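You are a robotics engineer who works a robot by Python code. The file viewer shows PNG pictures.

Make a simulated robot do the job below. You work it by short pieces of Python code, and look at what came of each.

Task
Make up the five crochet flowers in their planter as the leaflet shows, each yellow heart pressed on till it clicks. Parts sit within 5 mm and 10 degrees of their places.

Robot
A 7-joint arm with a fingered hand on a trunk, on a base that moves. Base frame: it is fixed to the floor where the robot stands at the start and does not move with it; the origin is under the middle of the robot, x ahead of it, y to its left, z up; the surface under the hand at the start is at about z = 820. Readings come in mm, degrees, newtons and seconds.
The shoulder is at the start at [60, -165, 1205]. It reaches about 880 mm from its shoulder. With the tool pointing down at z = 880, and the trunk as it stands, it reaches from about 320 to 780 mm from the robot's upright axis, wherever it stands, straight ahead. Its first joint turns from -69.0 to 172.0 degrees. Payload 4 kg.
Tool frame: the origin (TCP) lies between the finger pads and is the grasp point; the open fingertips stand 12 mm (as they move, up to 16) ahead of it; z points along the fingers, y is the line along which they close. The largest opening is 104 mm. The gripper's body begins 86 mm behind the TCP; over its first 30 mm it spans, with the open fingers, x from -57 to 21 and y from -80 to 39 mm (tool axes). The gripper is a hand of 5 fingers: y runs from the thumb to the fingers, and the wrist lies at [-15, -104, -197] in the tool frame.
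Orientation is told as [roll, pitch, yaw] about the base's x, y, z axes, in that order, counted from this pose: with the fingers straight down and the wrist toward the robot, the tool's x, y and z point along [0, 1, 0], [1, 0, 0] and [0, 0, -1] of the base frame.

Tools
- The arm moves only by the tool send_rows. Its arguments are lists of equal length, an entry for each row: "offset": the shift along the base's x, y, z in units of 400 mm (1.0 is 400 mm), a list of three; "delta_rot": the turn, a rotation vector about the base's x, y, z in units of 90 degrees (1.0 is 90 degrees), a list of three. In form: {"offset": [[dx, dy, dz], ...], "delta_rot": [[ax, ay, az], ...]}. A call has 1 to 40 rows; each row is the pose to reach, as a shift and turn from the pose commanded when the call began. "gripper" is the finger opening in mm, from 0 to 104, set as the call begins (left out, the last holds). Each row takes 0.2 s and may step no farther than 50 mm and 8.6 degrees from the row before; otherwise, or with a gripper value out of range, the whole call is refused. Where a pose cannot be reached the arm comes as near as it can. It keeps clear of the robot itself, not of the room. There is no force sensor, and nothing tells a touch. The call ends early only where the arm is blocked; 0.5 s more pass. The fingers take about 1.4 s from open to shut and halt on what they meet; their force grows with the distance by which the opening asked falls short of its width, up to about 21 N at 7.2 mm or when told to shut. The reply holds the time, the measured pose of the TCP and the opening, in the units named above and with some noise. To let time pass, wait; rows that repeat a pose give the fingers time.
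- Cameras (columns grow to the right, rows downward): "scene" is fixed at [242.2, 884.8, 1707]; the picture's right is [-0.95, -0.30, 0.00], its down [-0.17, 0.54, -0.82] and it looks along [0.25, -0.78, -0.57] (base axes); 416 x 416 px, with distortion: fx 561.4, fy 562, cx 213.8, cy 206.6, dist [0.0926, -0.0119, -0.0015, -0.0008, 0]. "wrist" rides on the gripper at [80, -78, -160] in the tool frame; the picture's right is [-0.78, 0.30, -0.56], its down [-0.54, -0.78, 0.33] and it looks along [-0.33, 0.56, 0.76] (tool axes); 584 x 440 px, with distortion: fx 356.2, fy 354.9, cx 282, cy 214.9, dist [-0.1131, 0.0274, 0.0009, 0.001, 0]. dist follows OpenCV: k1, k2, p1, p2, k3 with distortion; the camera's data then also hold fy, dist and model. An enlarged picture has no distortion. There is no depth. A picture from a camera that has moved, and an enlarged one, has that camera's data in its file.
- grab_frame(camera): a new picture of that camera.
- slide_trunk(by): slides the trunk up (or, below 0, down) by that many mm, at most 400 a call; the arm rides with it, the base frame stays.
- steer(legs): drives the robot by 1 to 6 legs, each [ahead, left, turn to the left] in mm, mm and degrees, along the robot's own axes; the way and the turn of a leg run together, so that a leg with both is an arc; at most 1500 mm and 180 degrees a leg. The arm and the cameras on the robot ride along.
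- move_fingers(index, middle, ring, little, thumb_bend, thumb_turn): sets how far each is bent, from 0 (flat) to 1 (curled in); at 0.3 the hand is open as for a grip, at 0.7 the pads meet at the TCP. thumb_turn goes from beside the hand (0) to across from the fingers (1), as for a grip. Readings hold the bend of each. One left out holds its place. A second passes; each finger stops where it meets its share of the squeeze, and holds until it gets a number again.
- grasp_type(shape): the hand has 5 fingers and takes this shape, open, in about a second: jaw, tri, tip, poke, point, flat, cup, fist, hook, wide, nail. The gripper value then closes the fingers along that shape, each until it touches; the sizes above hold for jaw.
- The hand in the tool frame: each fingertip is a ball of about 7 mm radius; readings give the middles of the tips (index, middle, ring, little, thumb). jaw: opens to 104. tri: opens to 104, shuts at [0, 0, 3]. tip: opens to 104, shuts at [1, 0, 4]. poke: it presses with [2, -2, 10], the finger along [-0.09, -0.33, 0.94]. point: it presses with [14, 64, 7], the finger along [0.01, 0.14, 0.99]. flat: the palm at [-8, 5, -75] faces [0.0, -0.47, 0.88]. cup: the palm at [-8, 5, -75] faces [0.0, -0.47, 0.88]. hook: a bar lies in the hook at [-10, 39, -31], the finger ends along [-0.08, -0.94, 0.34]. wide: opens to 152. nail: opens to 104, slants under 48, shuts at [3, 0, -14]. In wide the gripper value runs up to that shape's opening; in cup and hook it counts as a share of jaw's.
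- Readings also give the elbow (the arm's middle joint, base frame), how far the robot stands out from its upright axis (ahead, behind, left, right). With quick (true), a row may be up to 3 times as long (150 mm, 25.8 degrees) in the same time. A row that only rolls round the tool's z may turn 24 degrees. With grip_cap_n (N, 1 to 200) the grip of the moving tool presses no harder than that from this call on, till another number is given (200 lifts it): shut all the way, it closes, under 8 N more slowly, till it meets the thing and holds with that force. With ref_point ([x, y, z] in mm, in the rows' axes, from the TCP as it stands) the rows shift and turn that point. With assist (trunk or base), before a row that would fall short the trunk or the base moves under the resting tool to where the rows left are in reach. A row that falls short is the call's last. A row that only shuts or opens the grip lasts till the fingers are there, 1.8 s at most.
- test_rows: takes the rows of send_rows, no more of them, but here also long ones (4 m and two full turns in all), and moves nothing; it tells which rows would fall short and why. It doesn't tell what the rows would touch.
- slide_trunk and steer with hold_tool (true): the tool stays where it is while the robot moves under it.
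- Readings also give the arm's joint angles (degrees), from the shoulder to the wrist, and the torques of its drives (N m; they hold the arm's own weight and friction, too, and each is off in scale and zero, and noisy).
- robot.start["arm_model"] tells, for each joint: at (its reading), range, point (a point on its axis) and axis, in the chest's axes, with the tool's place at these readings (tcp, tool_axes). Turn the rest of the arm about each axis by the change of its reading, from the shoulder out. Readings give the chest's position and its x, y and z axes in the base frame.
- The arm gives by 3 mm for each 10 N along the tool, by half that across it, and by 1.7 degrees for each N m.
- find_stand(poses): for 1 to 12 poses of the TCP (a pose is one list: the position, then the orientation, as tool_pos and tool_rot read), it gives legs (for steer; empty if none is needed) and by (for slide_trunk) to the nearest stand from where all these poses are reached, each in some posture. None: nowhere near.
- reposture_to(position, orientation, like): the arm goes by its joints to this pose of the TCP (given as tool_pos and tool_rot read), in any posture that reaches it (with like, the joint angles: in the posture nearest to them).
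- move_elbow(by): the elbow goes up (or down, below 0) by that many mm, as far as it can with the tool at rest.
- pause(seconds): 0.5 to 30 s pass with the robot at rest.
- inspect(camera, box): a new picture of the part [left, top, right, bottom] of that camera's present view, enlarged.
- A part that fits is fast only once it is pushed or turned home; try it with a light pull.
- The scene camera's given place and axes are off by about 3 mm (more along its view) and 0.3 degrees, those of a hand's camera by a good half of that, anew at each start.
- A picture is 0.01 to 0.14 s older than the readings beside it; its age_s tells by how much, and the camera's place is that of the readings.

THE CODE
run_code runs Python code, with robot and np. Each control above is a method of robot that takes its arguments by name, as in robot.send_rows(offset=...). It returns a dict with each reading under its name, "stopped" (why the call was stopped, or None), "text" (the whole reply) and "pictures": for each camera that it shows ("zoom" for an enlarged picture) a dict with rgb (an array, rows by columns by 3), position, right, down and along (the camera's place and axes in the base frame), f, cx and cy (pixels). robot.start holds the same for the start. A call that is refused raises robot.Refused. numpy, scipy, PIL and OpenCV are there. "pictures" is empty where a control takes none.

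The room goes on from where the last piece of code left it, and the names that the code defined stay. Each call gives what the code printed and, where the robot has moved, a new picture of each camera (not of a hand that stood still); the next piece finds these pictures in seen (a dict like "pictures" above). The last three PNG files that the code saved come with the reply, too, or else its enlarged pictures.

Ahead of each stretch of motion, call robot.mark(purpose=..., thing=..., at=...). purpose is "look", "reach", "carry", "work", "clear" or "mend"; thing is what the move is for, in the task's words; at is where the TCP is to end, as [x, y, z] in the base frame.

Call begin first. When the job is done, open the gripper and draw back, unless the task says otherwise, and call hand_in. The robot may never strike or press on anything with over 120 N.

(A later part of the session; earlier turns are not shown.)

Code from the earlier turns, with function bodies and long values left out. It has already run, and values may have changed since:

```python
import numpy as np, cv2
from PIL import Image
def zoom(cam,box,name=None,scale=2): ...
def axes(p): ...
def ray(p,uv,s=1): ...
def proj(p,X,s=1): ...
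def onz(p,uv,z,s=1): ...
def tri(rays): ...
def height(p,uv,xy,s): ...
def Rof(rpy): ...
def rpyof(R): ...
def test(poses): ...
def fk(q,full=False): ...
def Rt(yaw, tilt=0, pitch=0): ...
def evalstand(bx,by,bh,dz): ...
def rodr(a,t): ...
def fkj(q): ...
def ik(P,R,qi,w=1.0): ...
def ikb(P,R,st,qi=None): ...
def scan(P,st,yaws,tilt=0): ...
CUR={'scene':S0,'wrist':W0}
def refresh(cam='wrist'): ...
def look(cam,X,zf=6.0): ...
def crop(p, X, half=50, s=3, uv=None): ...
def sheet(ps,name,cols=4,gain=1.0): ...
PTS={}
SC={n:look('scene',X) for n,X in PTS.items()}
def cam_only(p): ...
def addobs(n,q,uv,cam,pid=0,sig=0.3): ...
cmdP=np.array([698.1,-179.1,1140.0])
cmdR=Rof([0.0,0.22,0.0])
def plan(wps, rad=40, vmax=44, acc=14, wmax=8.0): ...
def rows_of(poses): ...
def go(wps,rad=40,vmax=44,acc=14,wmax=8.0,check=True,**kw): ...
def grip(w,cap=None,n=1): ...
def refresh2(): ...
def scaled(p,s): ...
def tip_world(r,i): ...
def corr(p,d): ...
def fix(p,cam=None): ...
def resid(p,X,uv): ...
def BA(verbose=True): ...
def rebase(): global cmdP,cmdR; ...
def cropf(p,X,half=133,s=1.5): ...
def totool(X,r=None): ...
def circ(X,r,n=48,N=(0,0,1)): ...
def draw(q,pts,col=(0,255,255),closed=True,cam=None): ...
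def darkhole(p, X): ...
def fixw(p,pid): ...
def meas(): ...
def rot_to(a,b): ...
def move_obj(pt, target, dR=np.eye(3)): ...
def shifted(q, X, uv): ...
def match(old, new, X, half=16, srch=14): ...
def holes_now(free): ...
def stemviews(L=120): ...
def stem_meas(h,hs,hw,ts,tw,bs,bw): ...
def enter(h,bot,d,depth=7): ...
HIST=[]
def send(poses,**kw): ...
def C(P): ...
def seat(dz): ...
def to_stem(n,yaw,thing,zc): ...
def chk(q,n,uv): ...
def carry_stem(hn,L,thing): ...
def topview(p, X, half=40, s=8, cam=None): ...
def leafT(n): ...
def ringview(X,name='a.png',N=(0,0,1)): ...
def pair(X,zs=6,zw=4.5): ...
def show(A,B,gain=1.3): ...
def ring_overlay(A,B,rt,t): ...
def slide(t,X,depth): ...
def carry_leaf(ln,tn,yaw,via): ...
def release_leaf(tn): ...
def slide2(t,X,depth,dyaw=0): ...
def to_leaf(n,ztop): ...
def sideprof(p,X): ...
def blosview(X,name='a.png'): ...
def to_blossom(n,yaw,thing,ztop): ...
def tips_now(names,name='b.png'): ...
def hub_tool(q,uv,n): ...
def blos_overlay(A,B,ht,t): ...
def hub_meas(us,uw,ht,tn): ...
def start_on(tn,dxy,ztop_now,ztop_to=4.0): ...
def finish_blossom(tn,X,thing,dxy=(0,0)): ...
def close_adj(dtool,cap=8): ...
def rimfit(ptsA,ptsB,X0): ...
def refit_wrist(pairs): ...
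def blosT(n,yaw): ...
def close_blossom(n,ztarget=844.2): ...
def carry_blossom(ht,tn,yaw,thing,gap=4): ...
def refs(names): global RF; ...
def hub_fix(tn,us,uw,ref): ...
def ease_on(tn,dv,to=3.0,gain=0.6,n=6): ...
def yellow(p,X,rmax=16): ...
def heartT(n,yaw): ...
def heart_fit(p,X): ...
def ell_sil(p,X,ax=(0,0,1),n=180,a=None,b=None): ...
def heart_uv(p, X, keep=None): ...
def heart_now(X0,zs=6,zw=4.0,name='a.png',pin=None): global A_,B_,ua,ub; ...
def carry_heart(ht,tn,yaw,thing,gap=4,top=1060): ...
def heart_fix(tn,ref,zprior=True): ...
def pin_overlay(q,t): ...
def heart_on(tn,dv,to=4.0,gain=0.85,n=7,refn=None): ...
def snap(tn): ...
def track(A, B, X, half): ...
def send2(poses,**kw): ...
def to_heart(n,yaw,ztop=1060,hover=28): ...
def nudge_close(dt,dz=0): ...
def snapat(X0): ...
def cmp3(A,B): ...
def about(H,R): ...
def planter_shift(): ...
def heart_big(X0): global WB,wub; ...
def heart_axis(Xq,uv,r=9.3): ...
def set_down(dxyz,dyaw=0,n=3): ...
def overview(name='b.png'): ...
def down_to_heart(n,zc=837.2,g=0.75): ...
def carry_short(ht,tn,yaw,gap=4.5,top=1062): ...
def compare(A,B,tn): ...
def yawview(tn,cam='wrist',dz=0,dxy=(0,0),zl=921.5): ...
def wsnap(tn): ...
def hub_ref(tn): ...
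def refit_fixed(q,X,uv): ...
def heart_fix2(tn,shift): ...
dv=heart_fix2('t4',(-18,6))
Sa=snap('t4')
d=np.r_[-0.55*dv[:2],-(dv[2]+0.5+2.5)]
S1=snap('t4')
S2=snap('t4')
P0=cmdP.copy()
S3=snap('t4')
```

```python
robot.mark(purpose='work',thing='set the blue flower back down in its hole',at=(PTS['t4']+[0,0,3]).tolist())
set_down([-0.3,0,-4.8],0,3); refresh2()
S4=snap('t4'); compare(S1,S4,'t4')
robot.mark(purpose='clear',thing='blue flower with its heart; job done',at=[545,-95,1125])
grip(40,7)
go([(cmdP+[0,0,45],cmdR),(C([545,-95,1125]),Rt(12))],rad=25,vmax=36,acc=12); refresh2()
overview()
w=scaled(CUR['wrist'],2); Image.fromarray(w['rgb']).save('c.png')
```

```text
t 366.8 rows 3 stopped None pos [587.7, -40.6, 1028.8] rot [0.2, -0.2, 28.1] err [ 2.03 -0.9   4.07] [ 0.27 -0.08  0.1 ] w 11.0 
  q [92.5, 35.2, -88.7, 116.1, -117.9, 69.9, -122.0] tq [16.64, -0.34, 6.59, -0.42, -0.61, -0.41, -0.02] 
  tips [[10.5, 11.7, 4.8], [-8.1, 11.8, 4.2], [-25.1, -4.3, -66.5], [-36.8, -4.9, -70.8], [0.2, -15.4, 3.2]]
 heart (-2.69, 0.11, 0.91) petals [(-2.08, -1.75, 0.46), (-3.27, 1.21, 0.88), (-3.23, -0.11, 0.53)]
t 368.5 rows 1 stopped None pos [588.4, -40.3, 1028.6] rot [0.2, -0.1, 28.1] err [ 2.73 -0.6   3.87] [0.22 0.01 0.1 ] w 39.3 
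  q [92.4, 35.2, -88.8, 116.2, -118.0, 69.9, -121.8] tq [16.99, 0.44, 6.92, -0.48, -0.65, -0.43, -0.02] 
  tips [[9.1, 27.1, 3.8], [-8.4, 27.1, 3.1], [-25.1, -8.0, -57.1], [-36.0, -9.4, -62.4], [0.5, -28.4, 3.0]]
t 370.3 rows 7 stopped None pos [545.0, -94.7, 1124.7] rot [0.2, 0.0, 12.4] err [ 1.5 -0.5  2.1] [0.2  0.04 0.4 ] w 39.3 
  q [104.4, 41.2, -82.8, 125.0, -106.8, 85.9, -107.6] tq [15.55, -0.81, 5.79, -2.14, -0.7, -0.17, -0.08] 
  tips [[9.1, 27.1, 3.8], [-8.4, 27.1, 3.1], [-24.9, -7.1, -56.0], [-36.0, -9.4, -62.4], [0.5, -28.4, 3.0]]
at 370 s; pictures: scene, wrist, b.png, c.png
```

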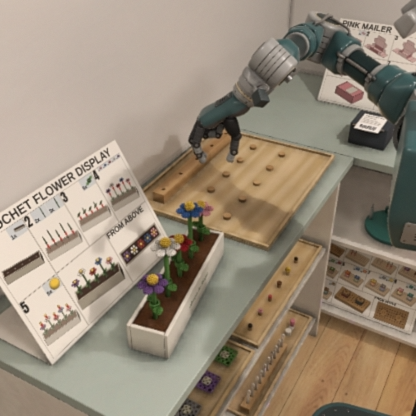

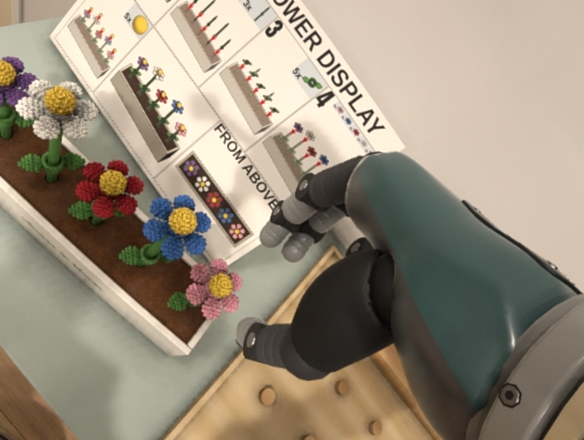

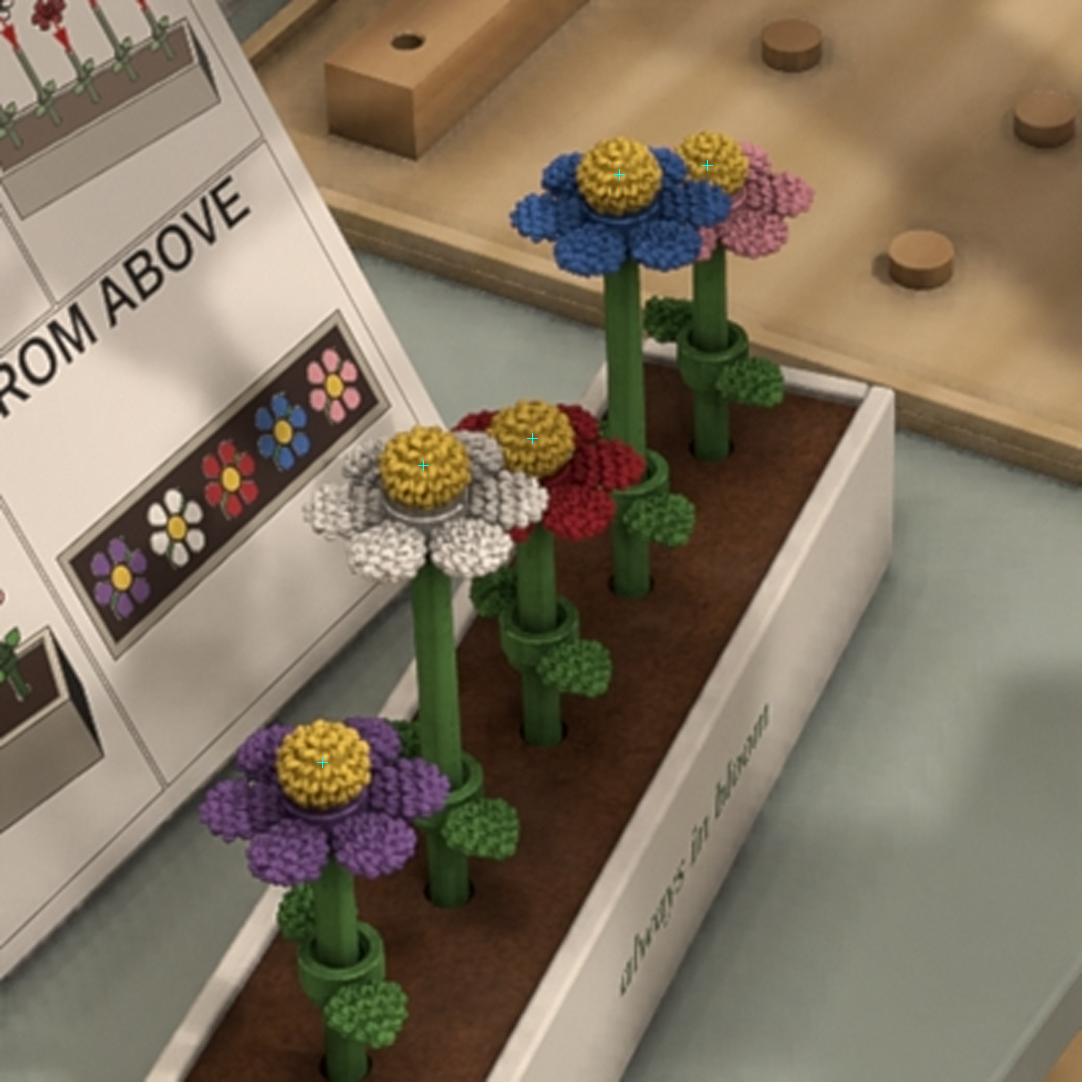

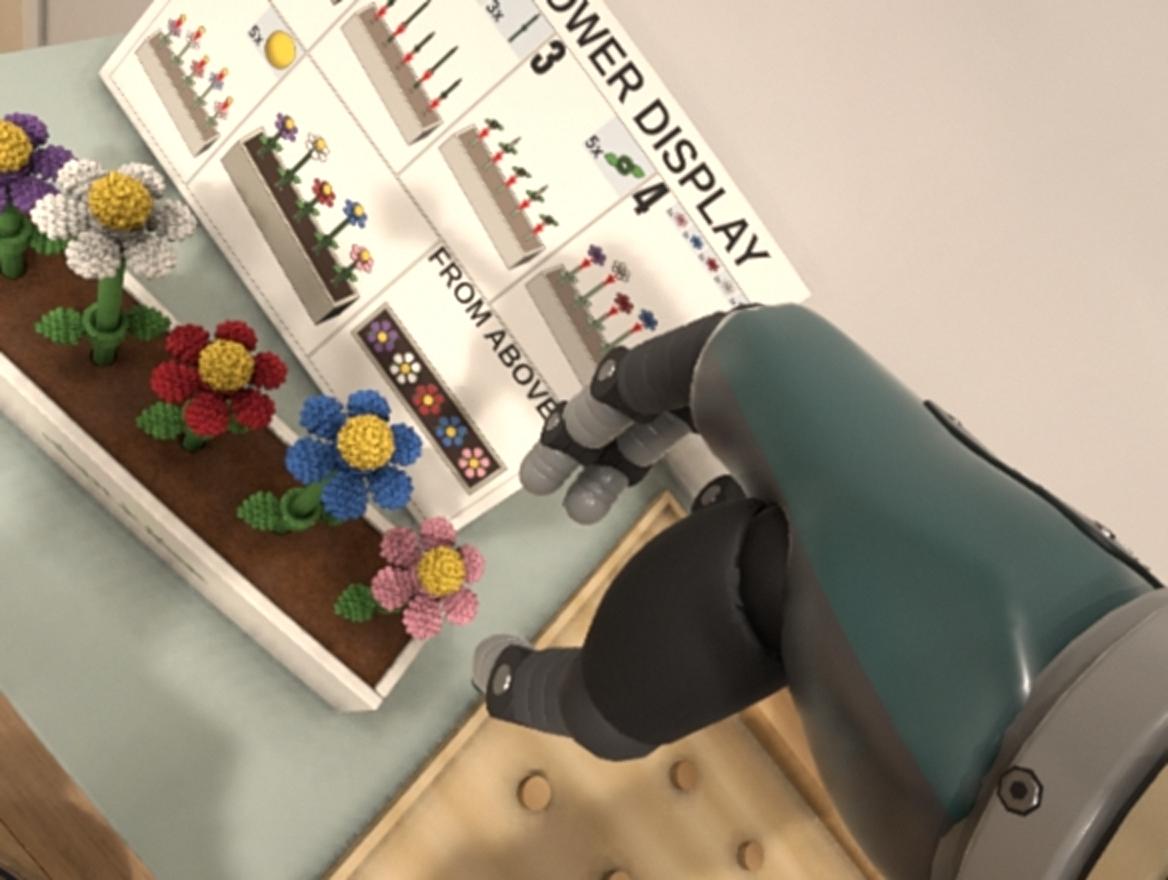

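```python
r=robot.grab_frame(camera='scene'); CUR['scene']=r['pictures']['scene']; refresh2()
for tn in ['t1','t2','t3','t4','t5']:
    X0=PTS[tn]+[0,0,-0.5]
    try:
        a=fix(cropf(look('scene',X0,6),X0,45,4)); ua,_,ka,_=heart_uv(a,X0)
        b=fix(cropf(look('wrist',X0,6),X0,150,1.5)); ub,_,kb,_=heart_uv(b,X0)
        X,e=tri([ray(a,ua),ray(b,ub)]); print(tn,'heart - place',X-X0,e,ka,kb,'scene only',onz(a,ua,X0[2])-X0)
    except Exception as ex: print(tn,ex)
ims=[]
for tn in ['t1','t2','t3','t4','t5']: ims.append(yawview(tn,'scene' if tn=='t1' else 'wrist',zl=920))
sheet([cv2.resize(i[k],(400,400),interpolation=cv2.INTER_AREA) for k in (0,1) for i in ims],'a.png',5,1.4)
s0=robot.start['pictures']['scene']['rgb']; s1=CUR['scene']['rgb']
sheet([cv2.resize(s,None,fx=2,fy=2,interpolation=cv2.INTER_CUBIC) for s in (s0,s1)],'b.png',2,1.1)
z=robot.inspect(camera='wrist',box=[95,35,275,255])['pictures']['zoom']
Image.fromarray(z['rgb']).resize((z['rgb'].shape[1]*2,z['rgb'].shape[0]*2),Image.BICUBIC).rotate(52,expand=True,resample=Image.BICUBIC).save('c.png')
```

```text
t1 heart - place [ 0.06  0.32 -0.23] [0.44, 0.44] 0.9 0.54 scene only [-0.54  0.74  0.  ]
t2 heart - place [ 0.06  0.01 -0.56] [0.28, 0.28] 0.9 0.94 scene only [-0.54  0.81  0.  ]
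t3 heart - place [ 0.87 -0.53 -0.59] [0.14, 0.14] 0.74 0.94 scene only [0.42 0.24 0.  ]
t4 heart - place [ 0.23 -0.31 -0.42] [0.22, 0.22] 0.8 1.0 scene only [-0.22  0.39  0.  ]
t5 heart - place [ 0.23 -0.84 -1.38] [0.07, 0.07] 0.59 1.0 scene only [-0.35  1.03  0.  ]
at 370 s; pictures: a.png, b.png, c.png
```

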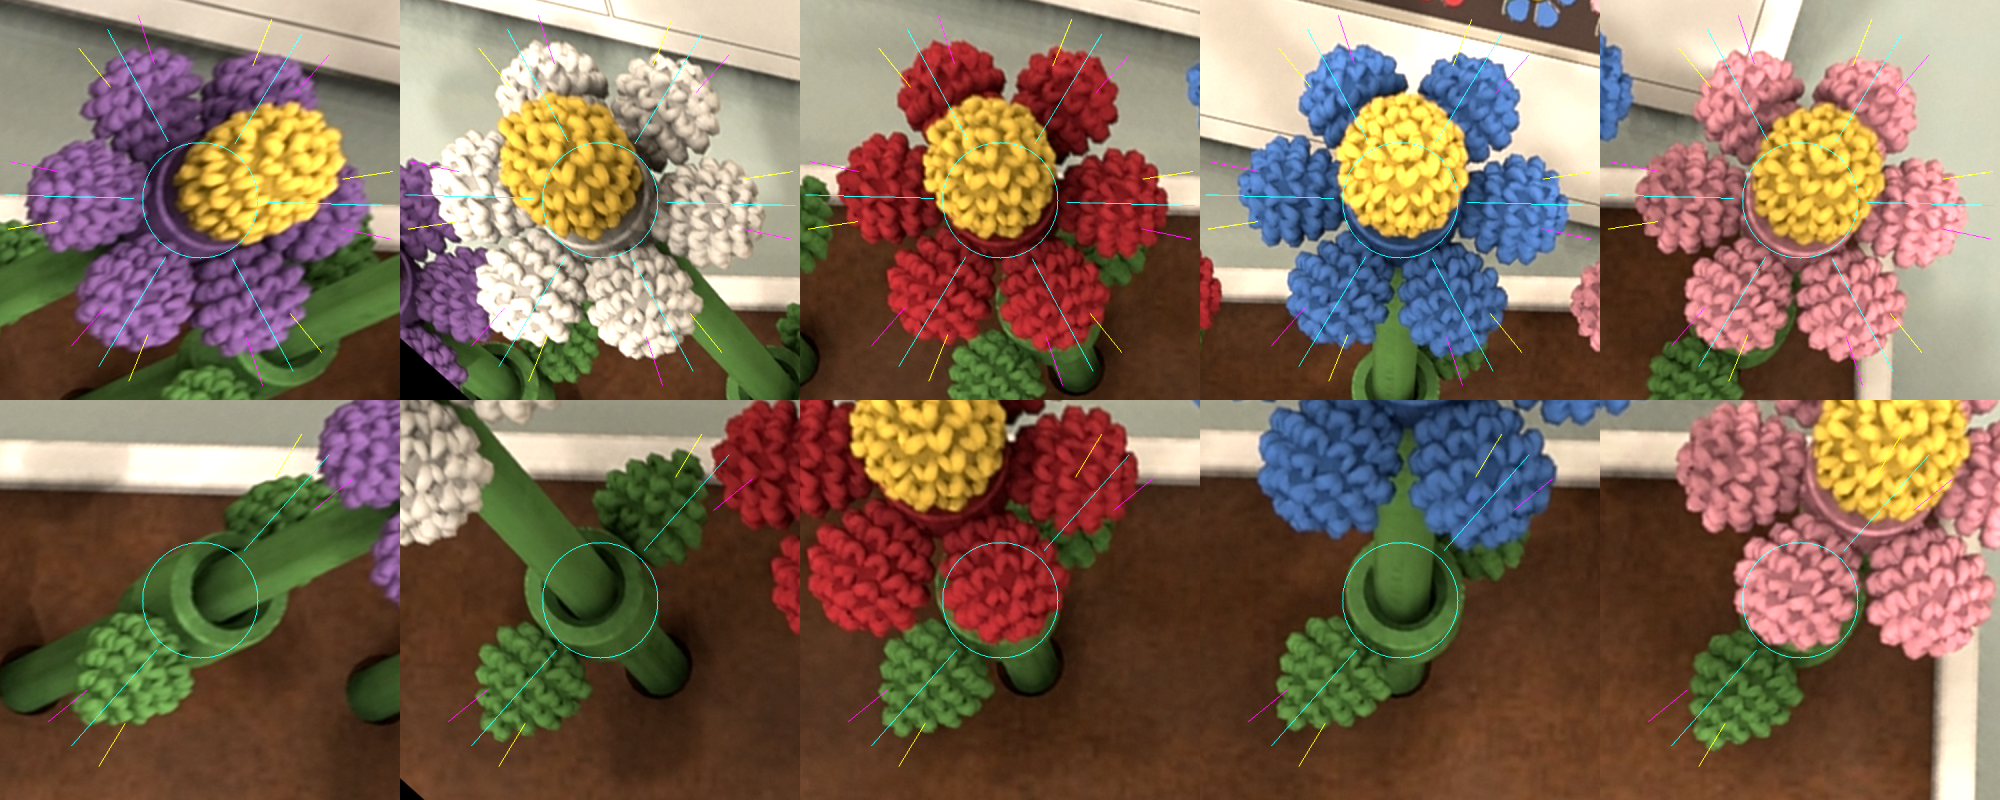

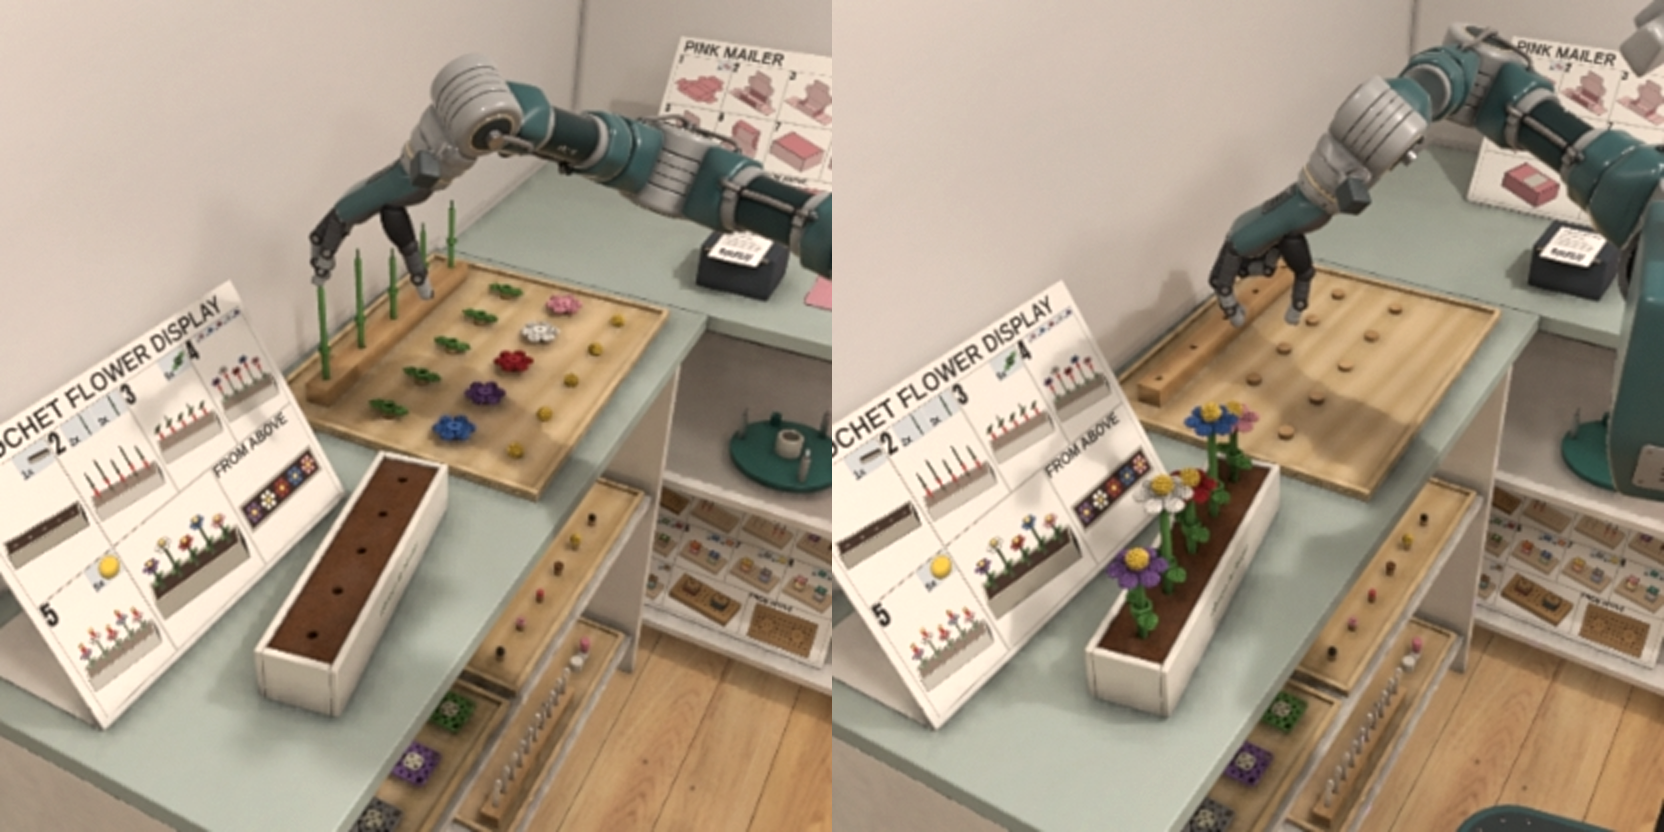

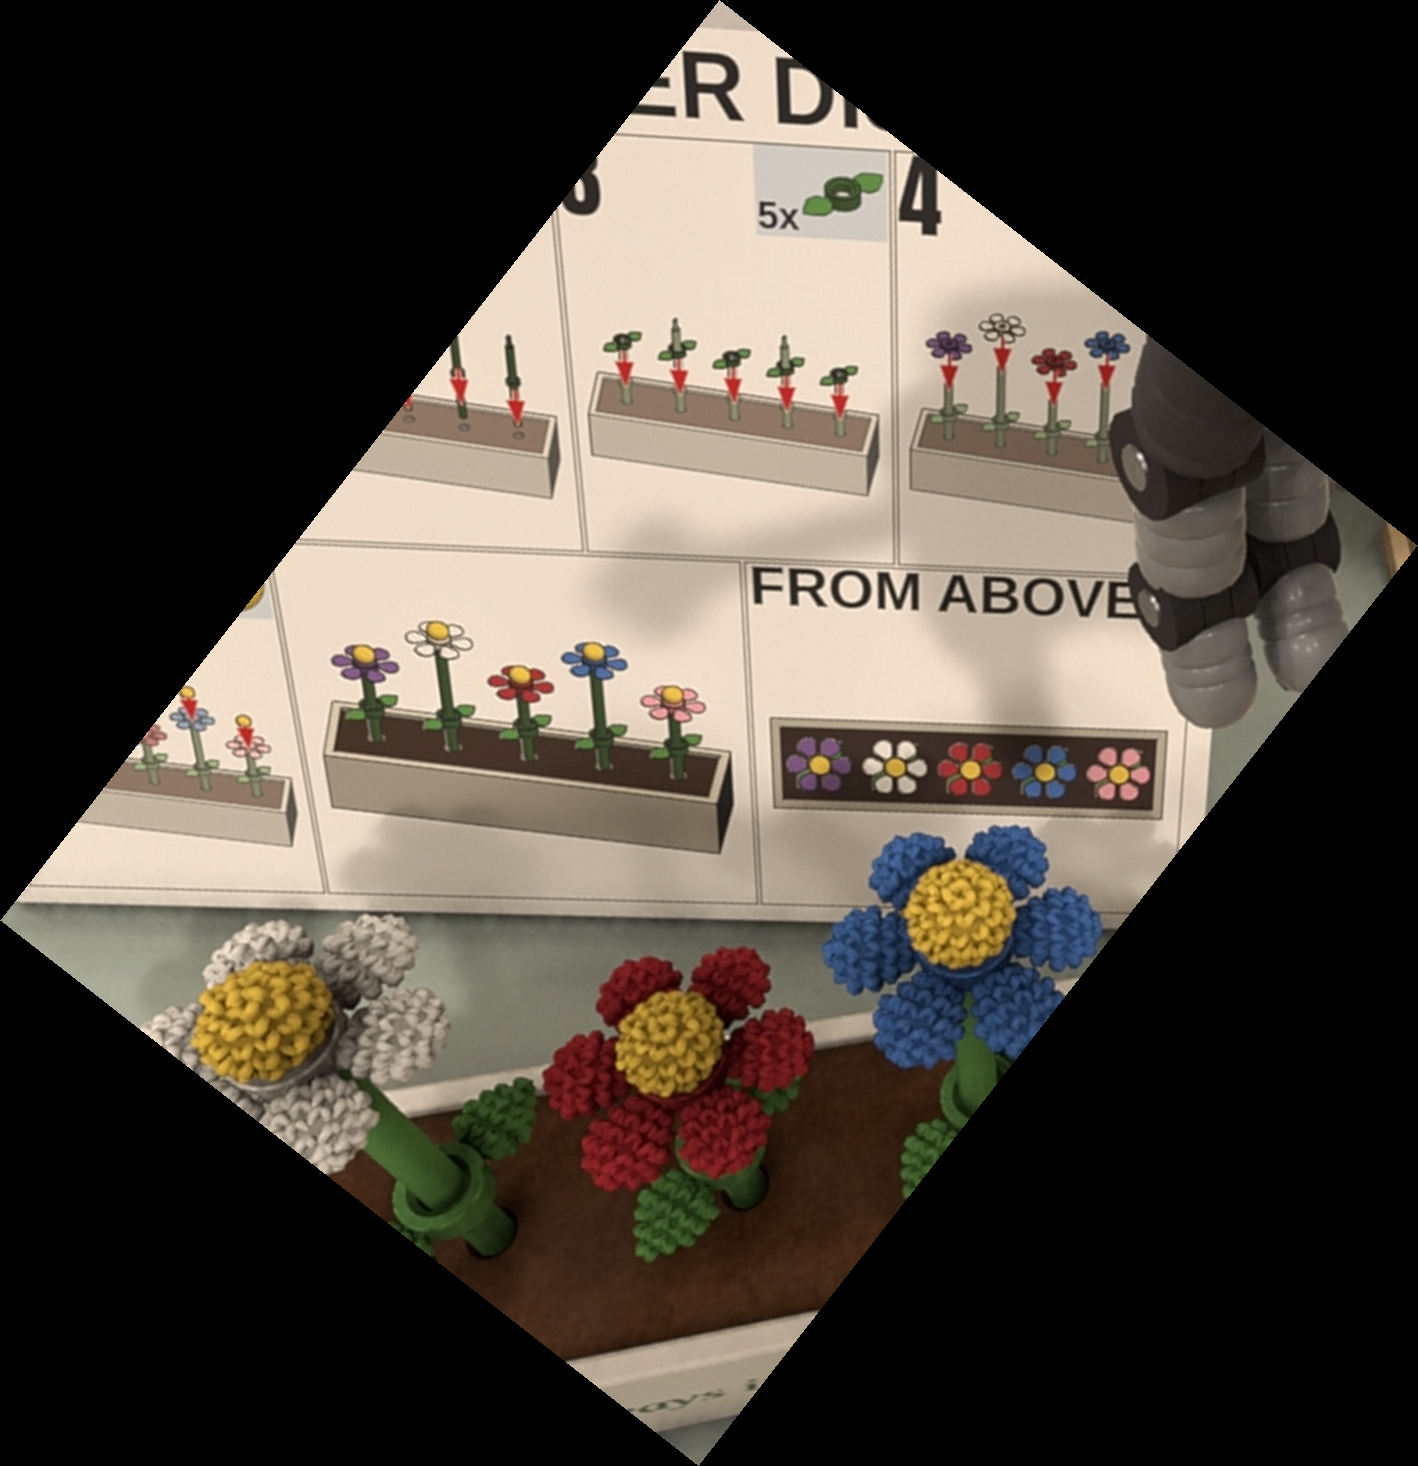

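```python
ims=[]
for tn in ['t5','t3','t1']:
    c=np.array([PTS[tn][0],PTS[tn][1],920.]); p=look('scene',c,6); ims.append(topview(p,c,40,10))
c=np.array([PTS['t5'][0],PTS['t5'][1],920.]); p=look('wrist',c,4); ims.append(topview(p,c,40,10))
sheet(ims,'a.png',2,1.7)
sheet([cropf(look('scene',c,6),c,90,5)],'b.png',1,1.7)
```

```text
at 370 s; pictures: a.png, b.png
```

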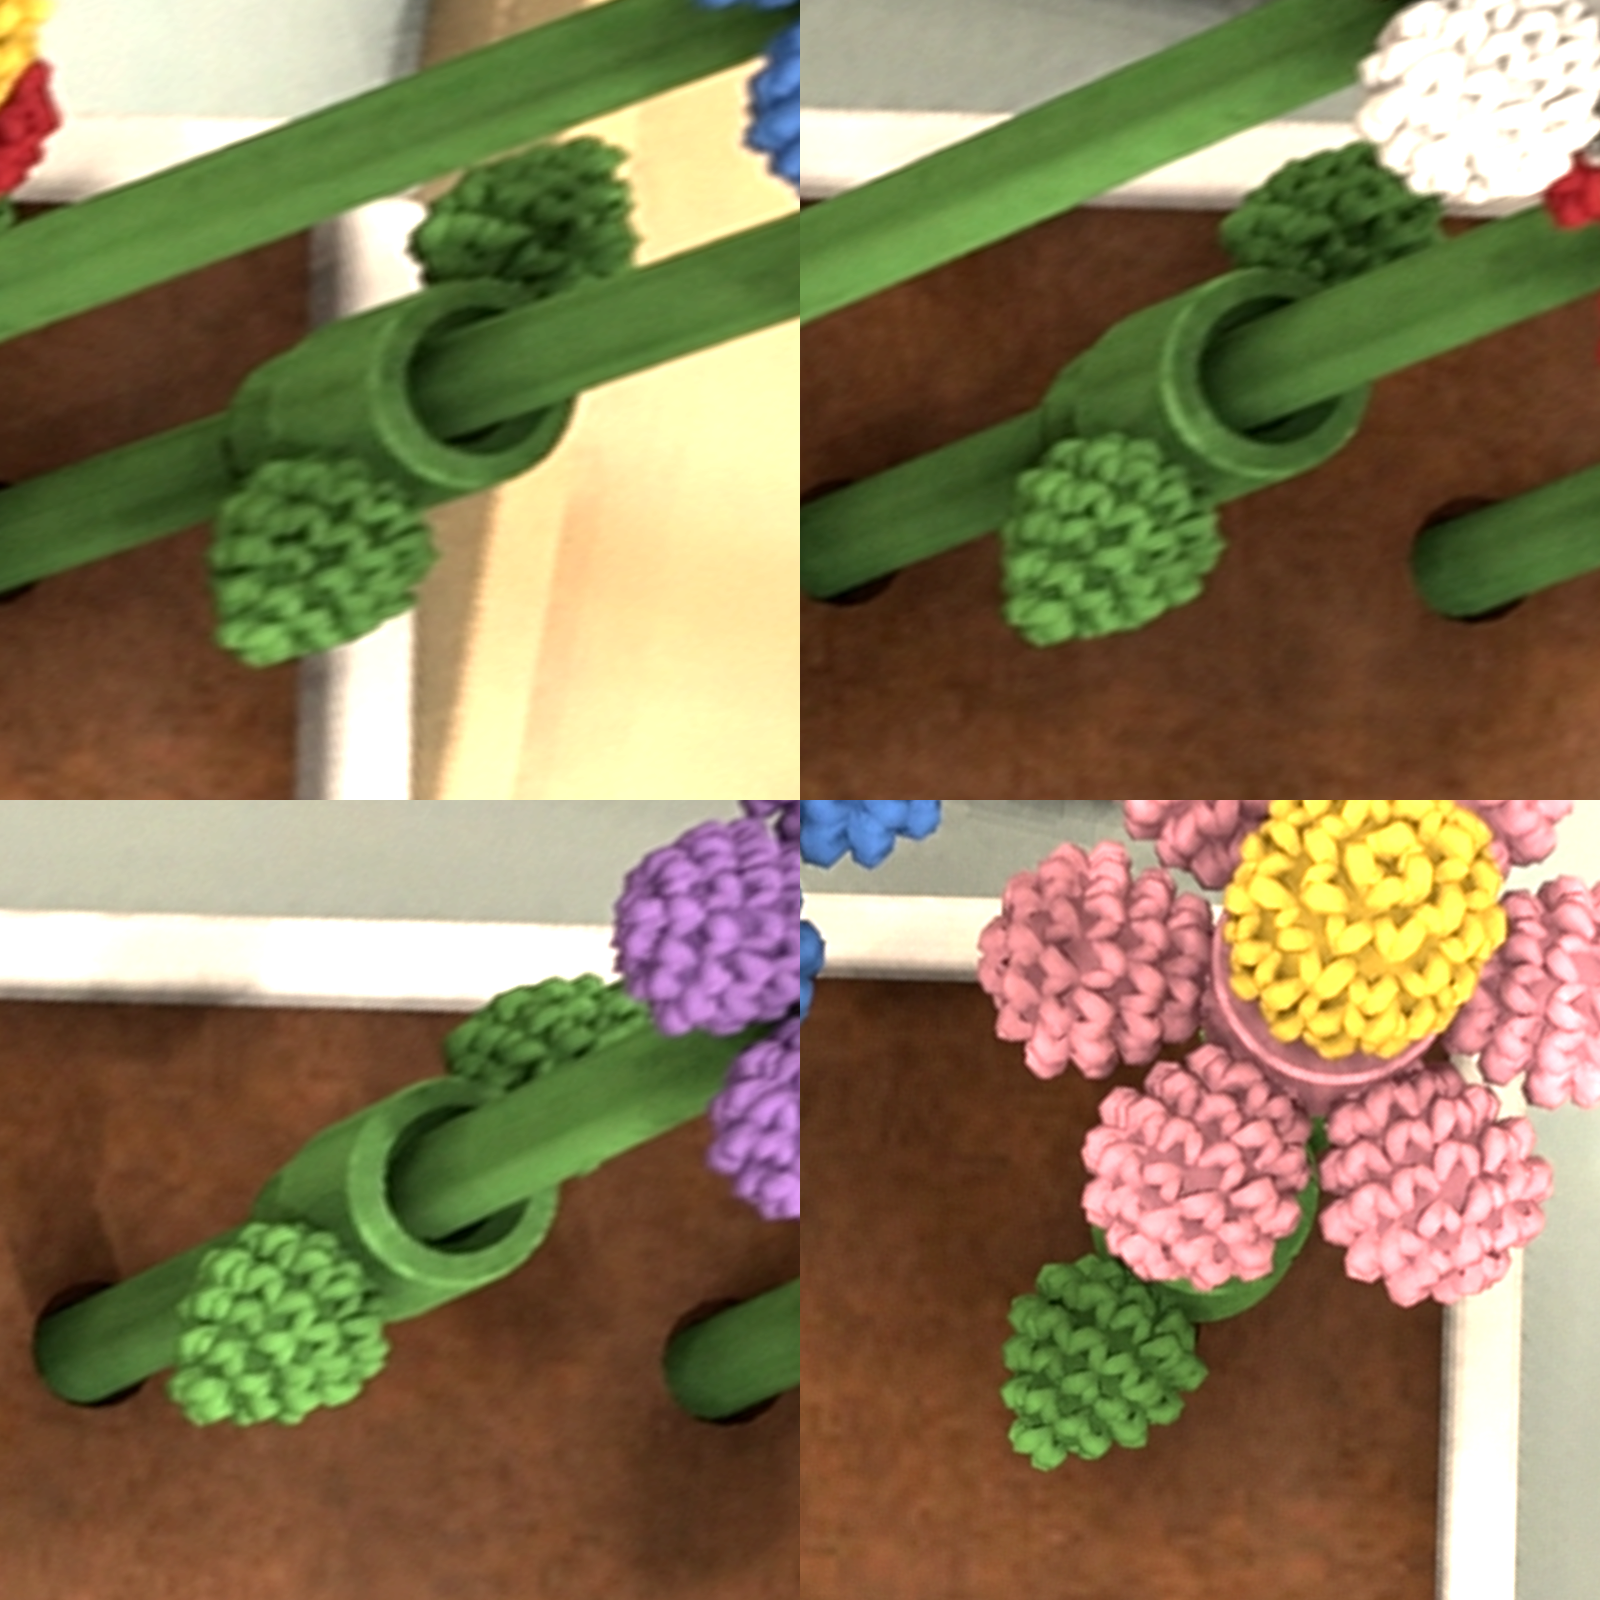

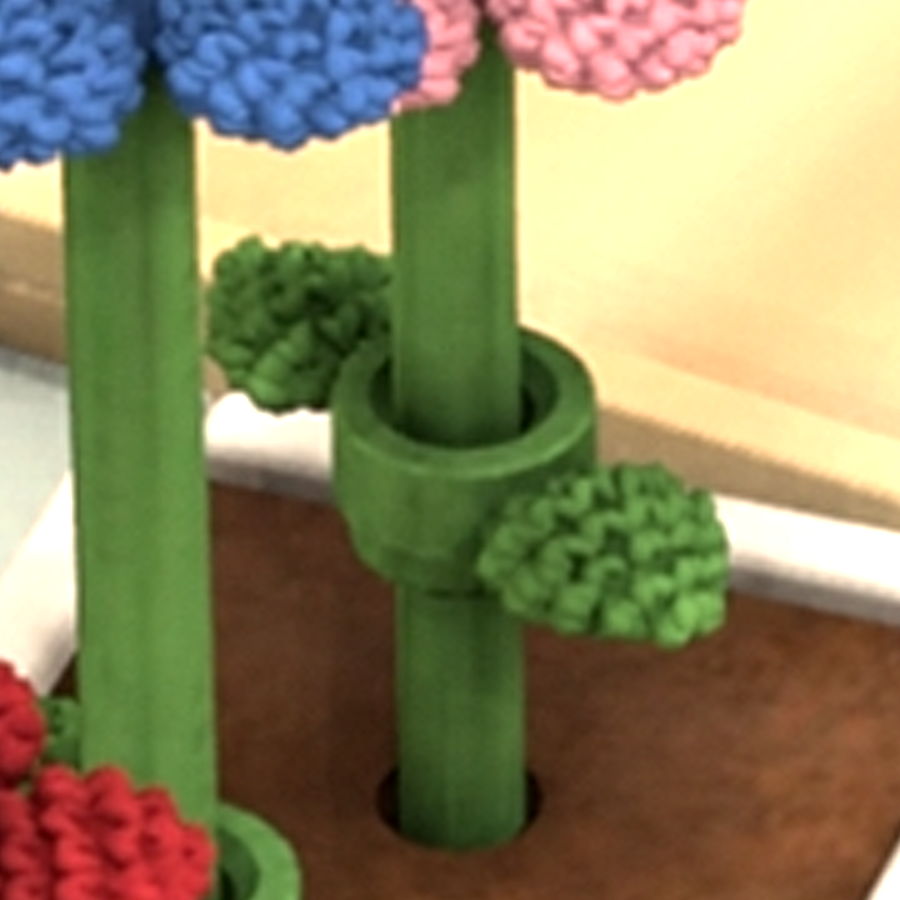

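```python
z=robot.inspect(camera='wrist',box=[150,145,290,255])['pictures']['zoom']
Image.fromarray(cv2.resize(z['rgb'],None,fx=2.5,fy=2.5,interpolation=cv2.INTER_CUBIC)).save('a.png')
ZL=z; print(z['rgb'].shape)
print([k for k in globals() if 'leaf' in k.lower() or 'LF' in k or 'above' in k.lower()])
```

```text
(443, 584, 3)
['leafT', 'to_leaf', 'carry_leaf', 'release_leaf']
at 370 s; pictures: a.png
```

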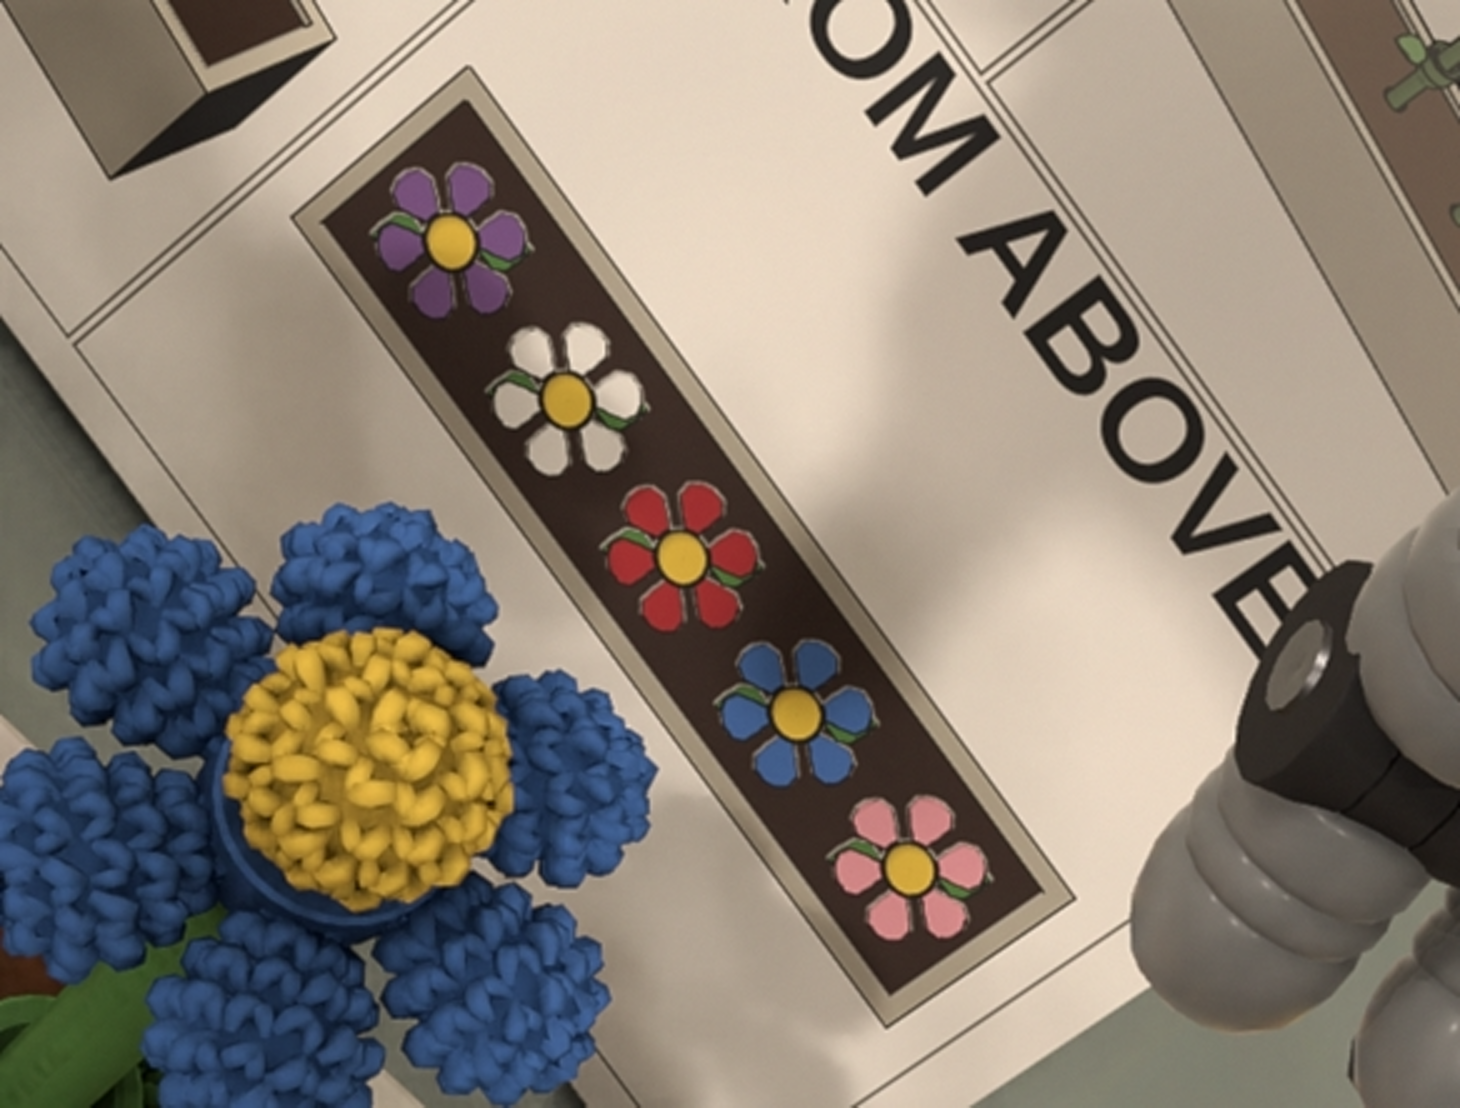

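```python
def ang_view(p,c,half=38,s=10.5,angs=(-42,)):
    im=topview(p,c,half,s); return im
ims=[]
c=PTS['l1'].copy(); c[2]=841.5; ims.append(ang_view(dict(SC['l1'],cam='scene'),c))
c=np.array([PTS['t2'][0],PTS['t2'][1],920.]); ims.append(ang_view(look('wrist',c,4.2),c)); ims.append(ang_view(look('scene',c,6),c))
c=np.array([PTS['t3'][0],PTS['t3'][1],920.]); ims.append(ang_view(look('wrist',c,4.2),c))
sheet(ims,'a.png',2,1.7)
# earlier wrist pictures in which both leaves of the pink and red flowers show
cand=[]
for poses,r in HIST:
    if r['t']>325 and 'wrist' in r['pictures']:
        p=r['pictures']['wrist']; cand.append((r['t'],np.round(p['position']).tolist()))
print(cand)
```

```text
[]
at 370 s; pictures: a.png
```

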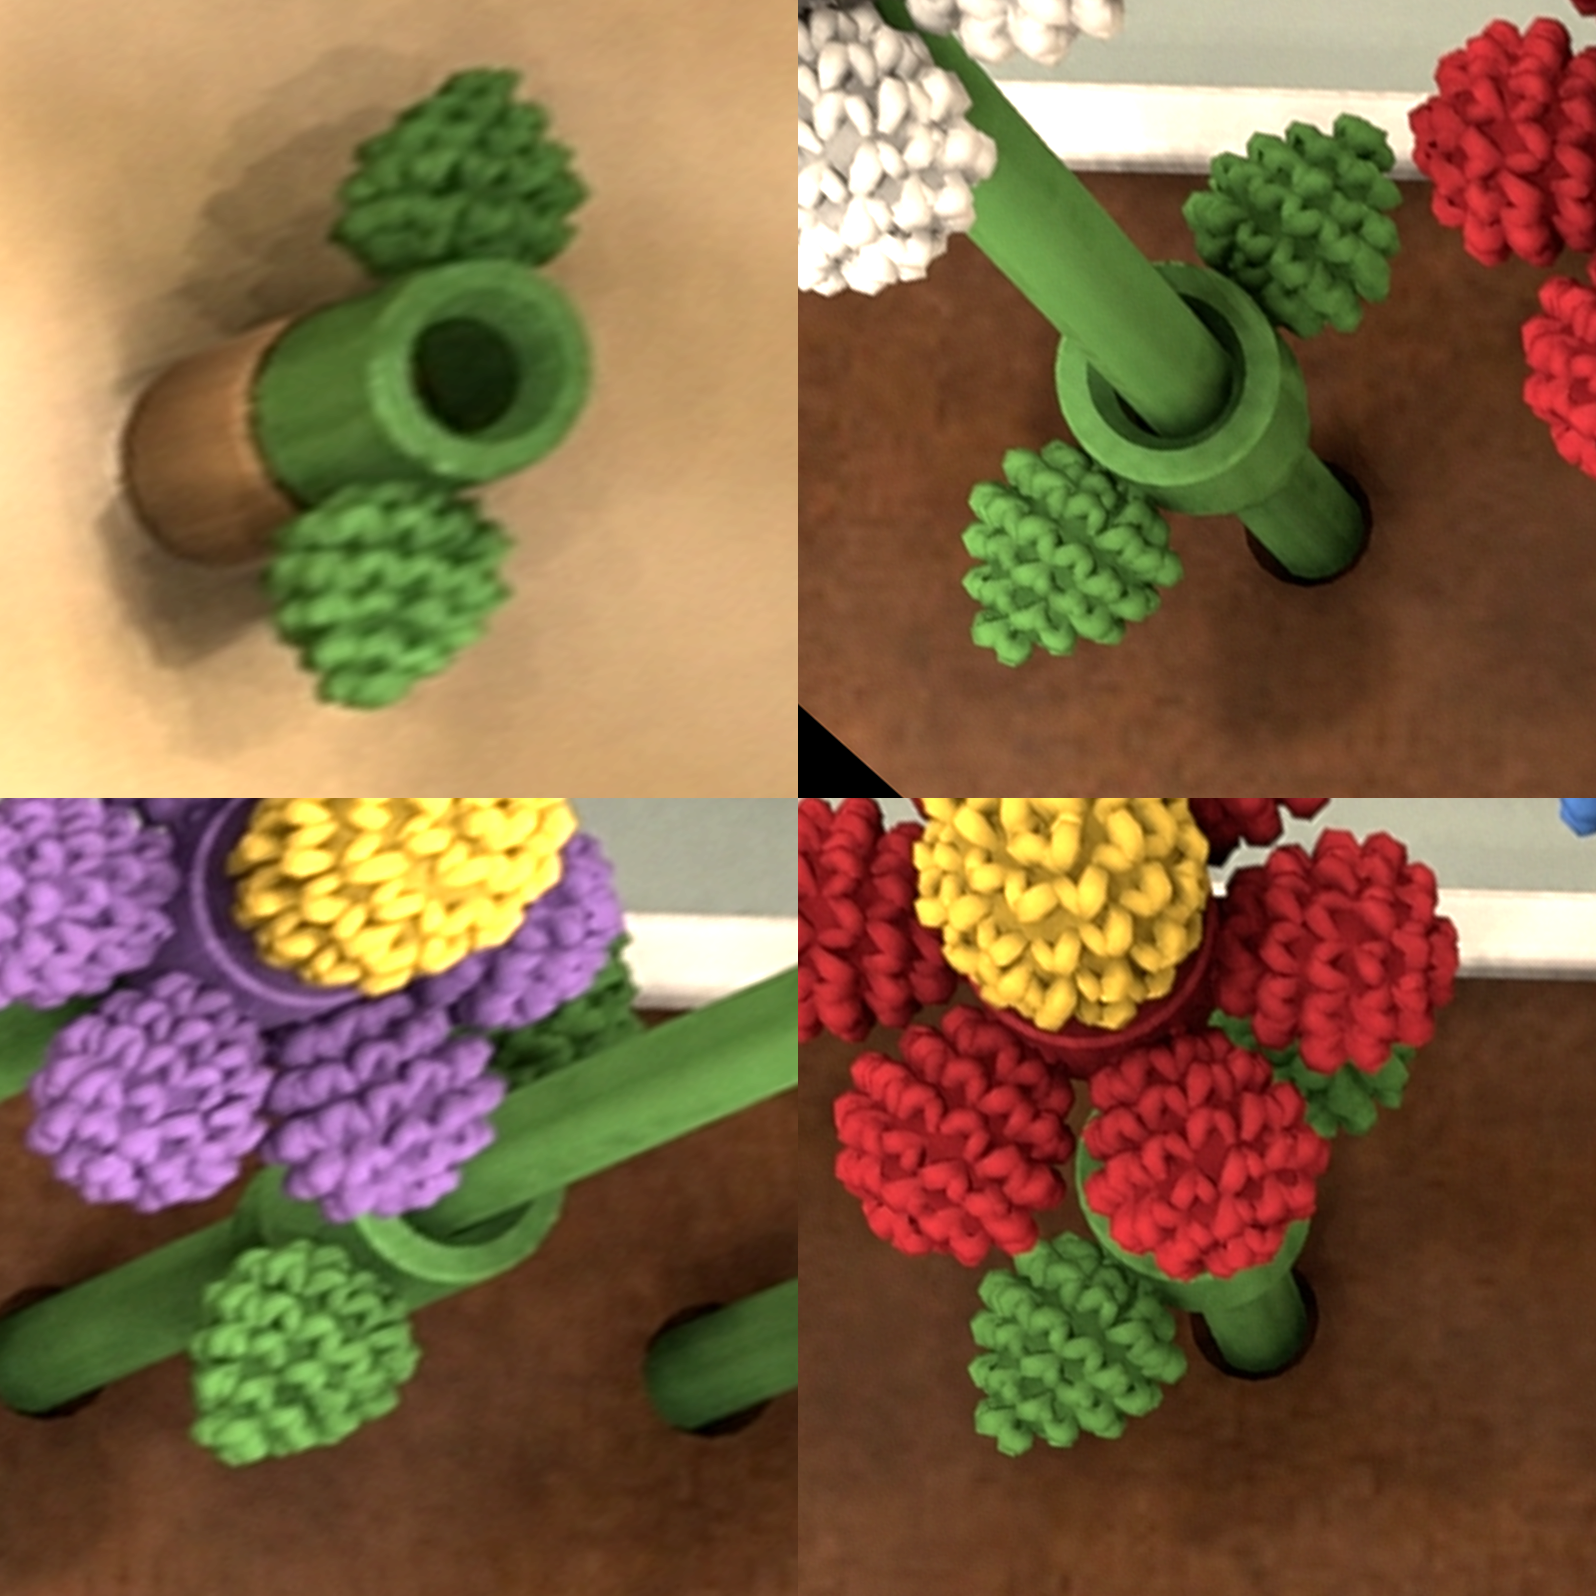

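Request:
hand_in()

```text
Handed in.
```

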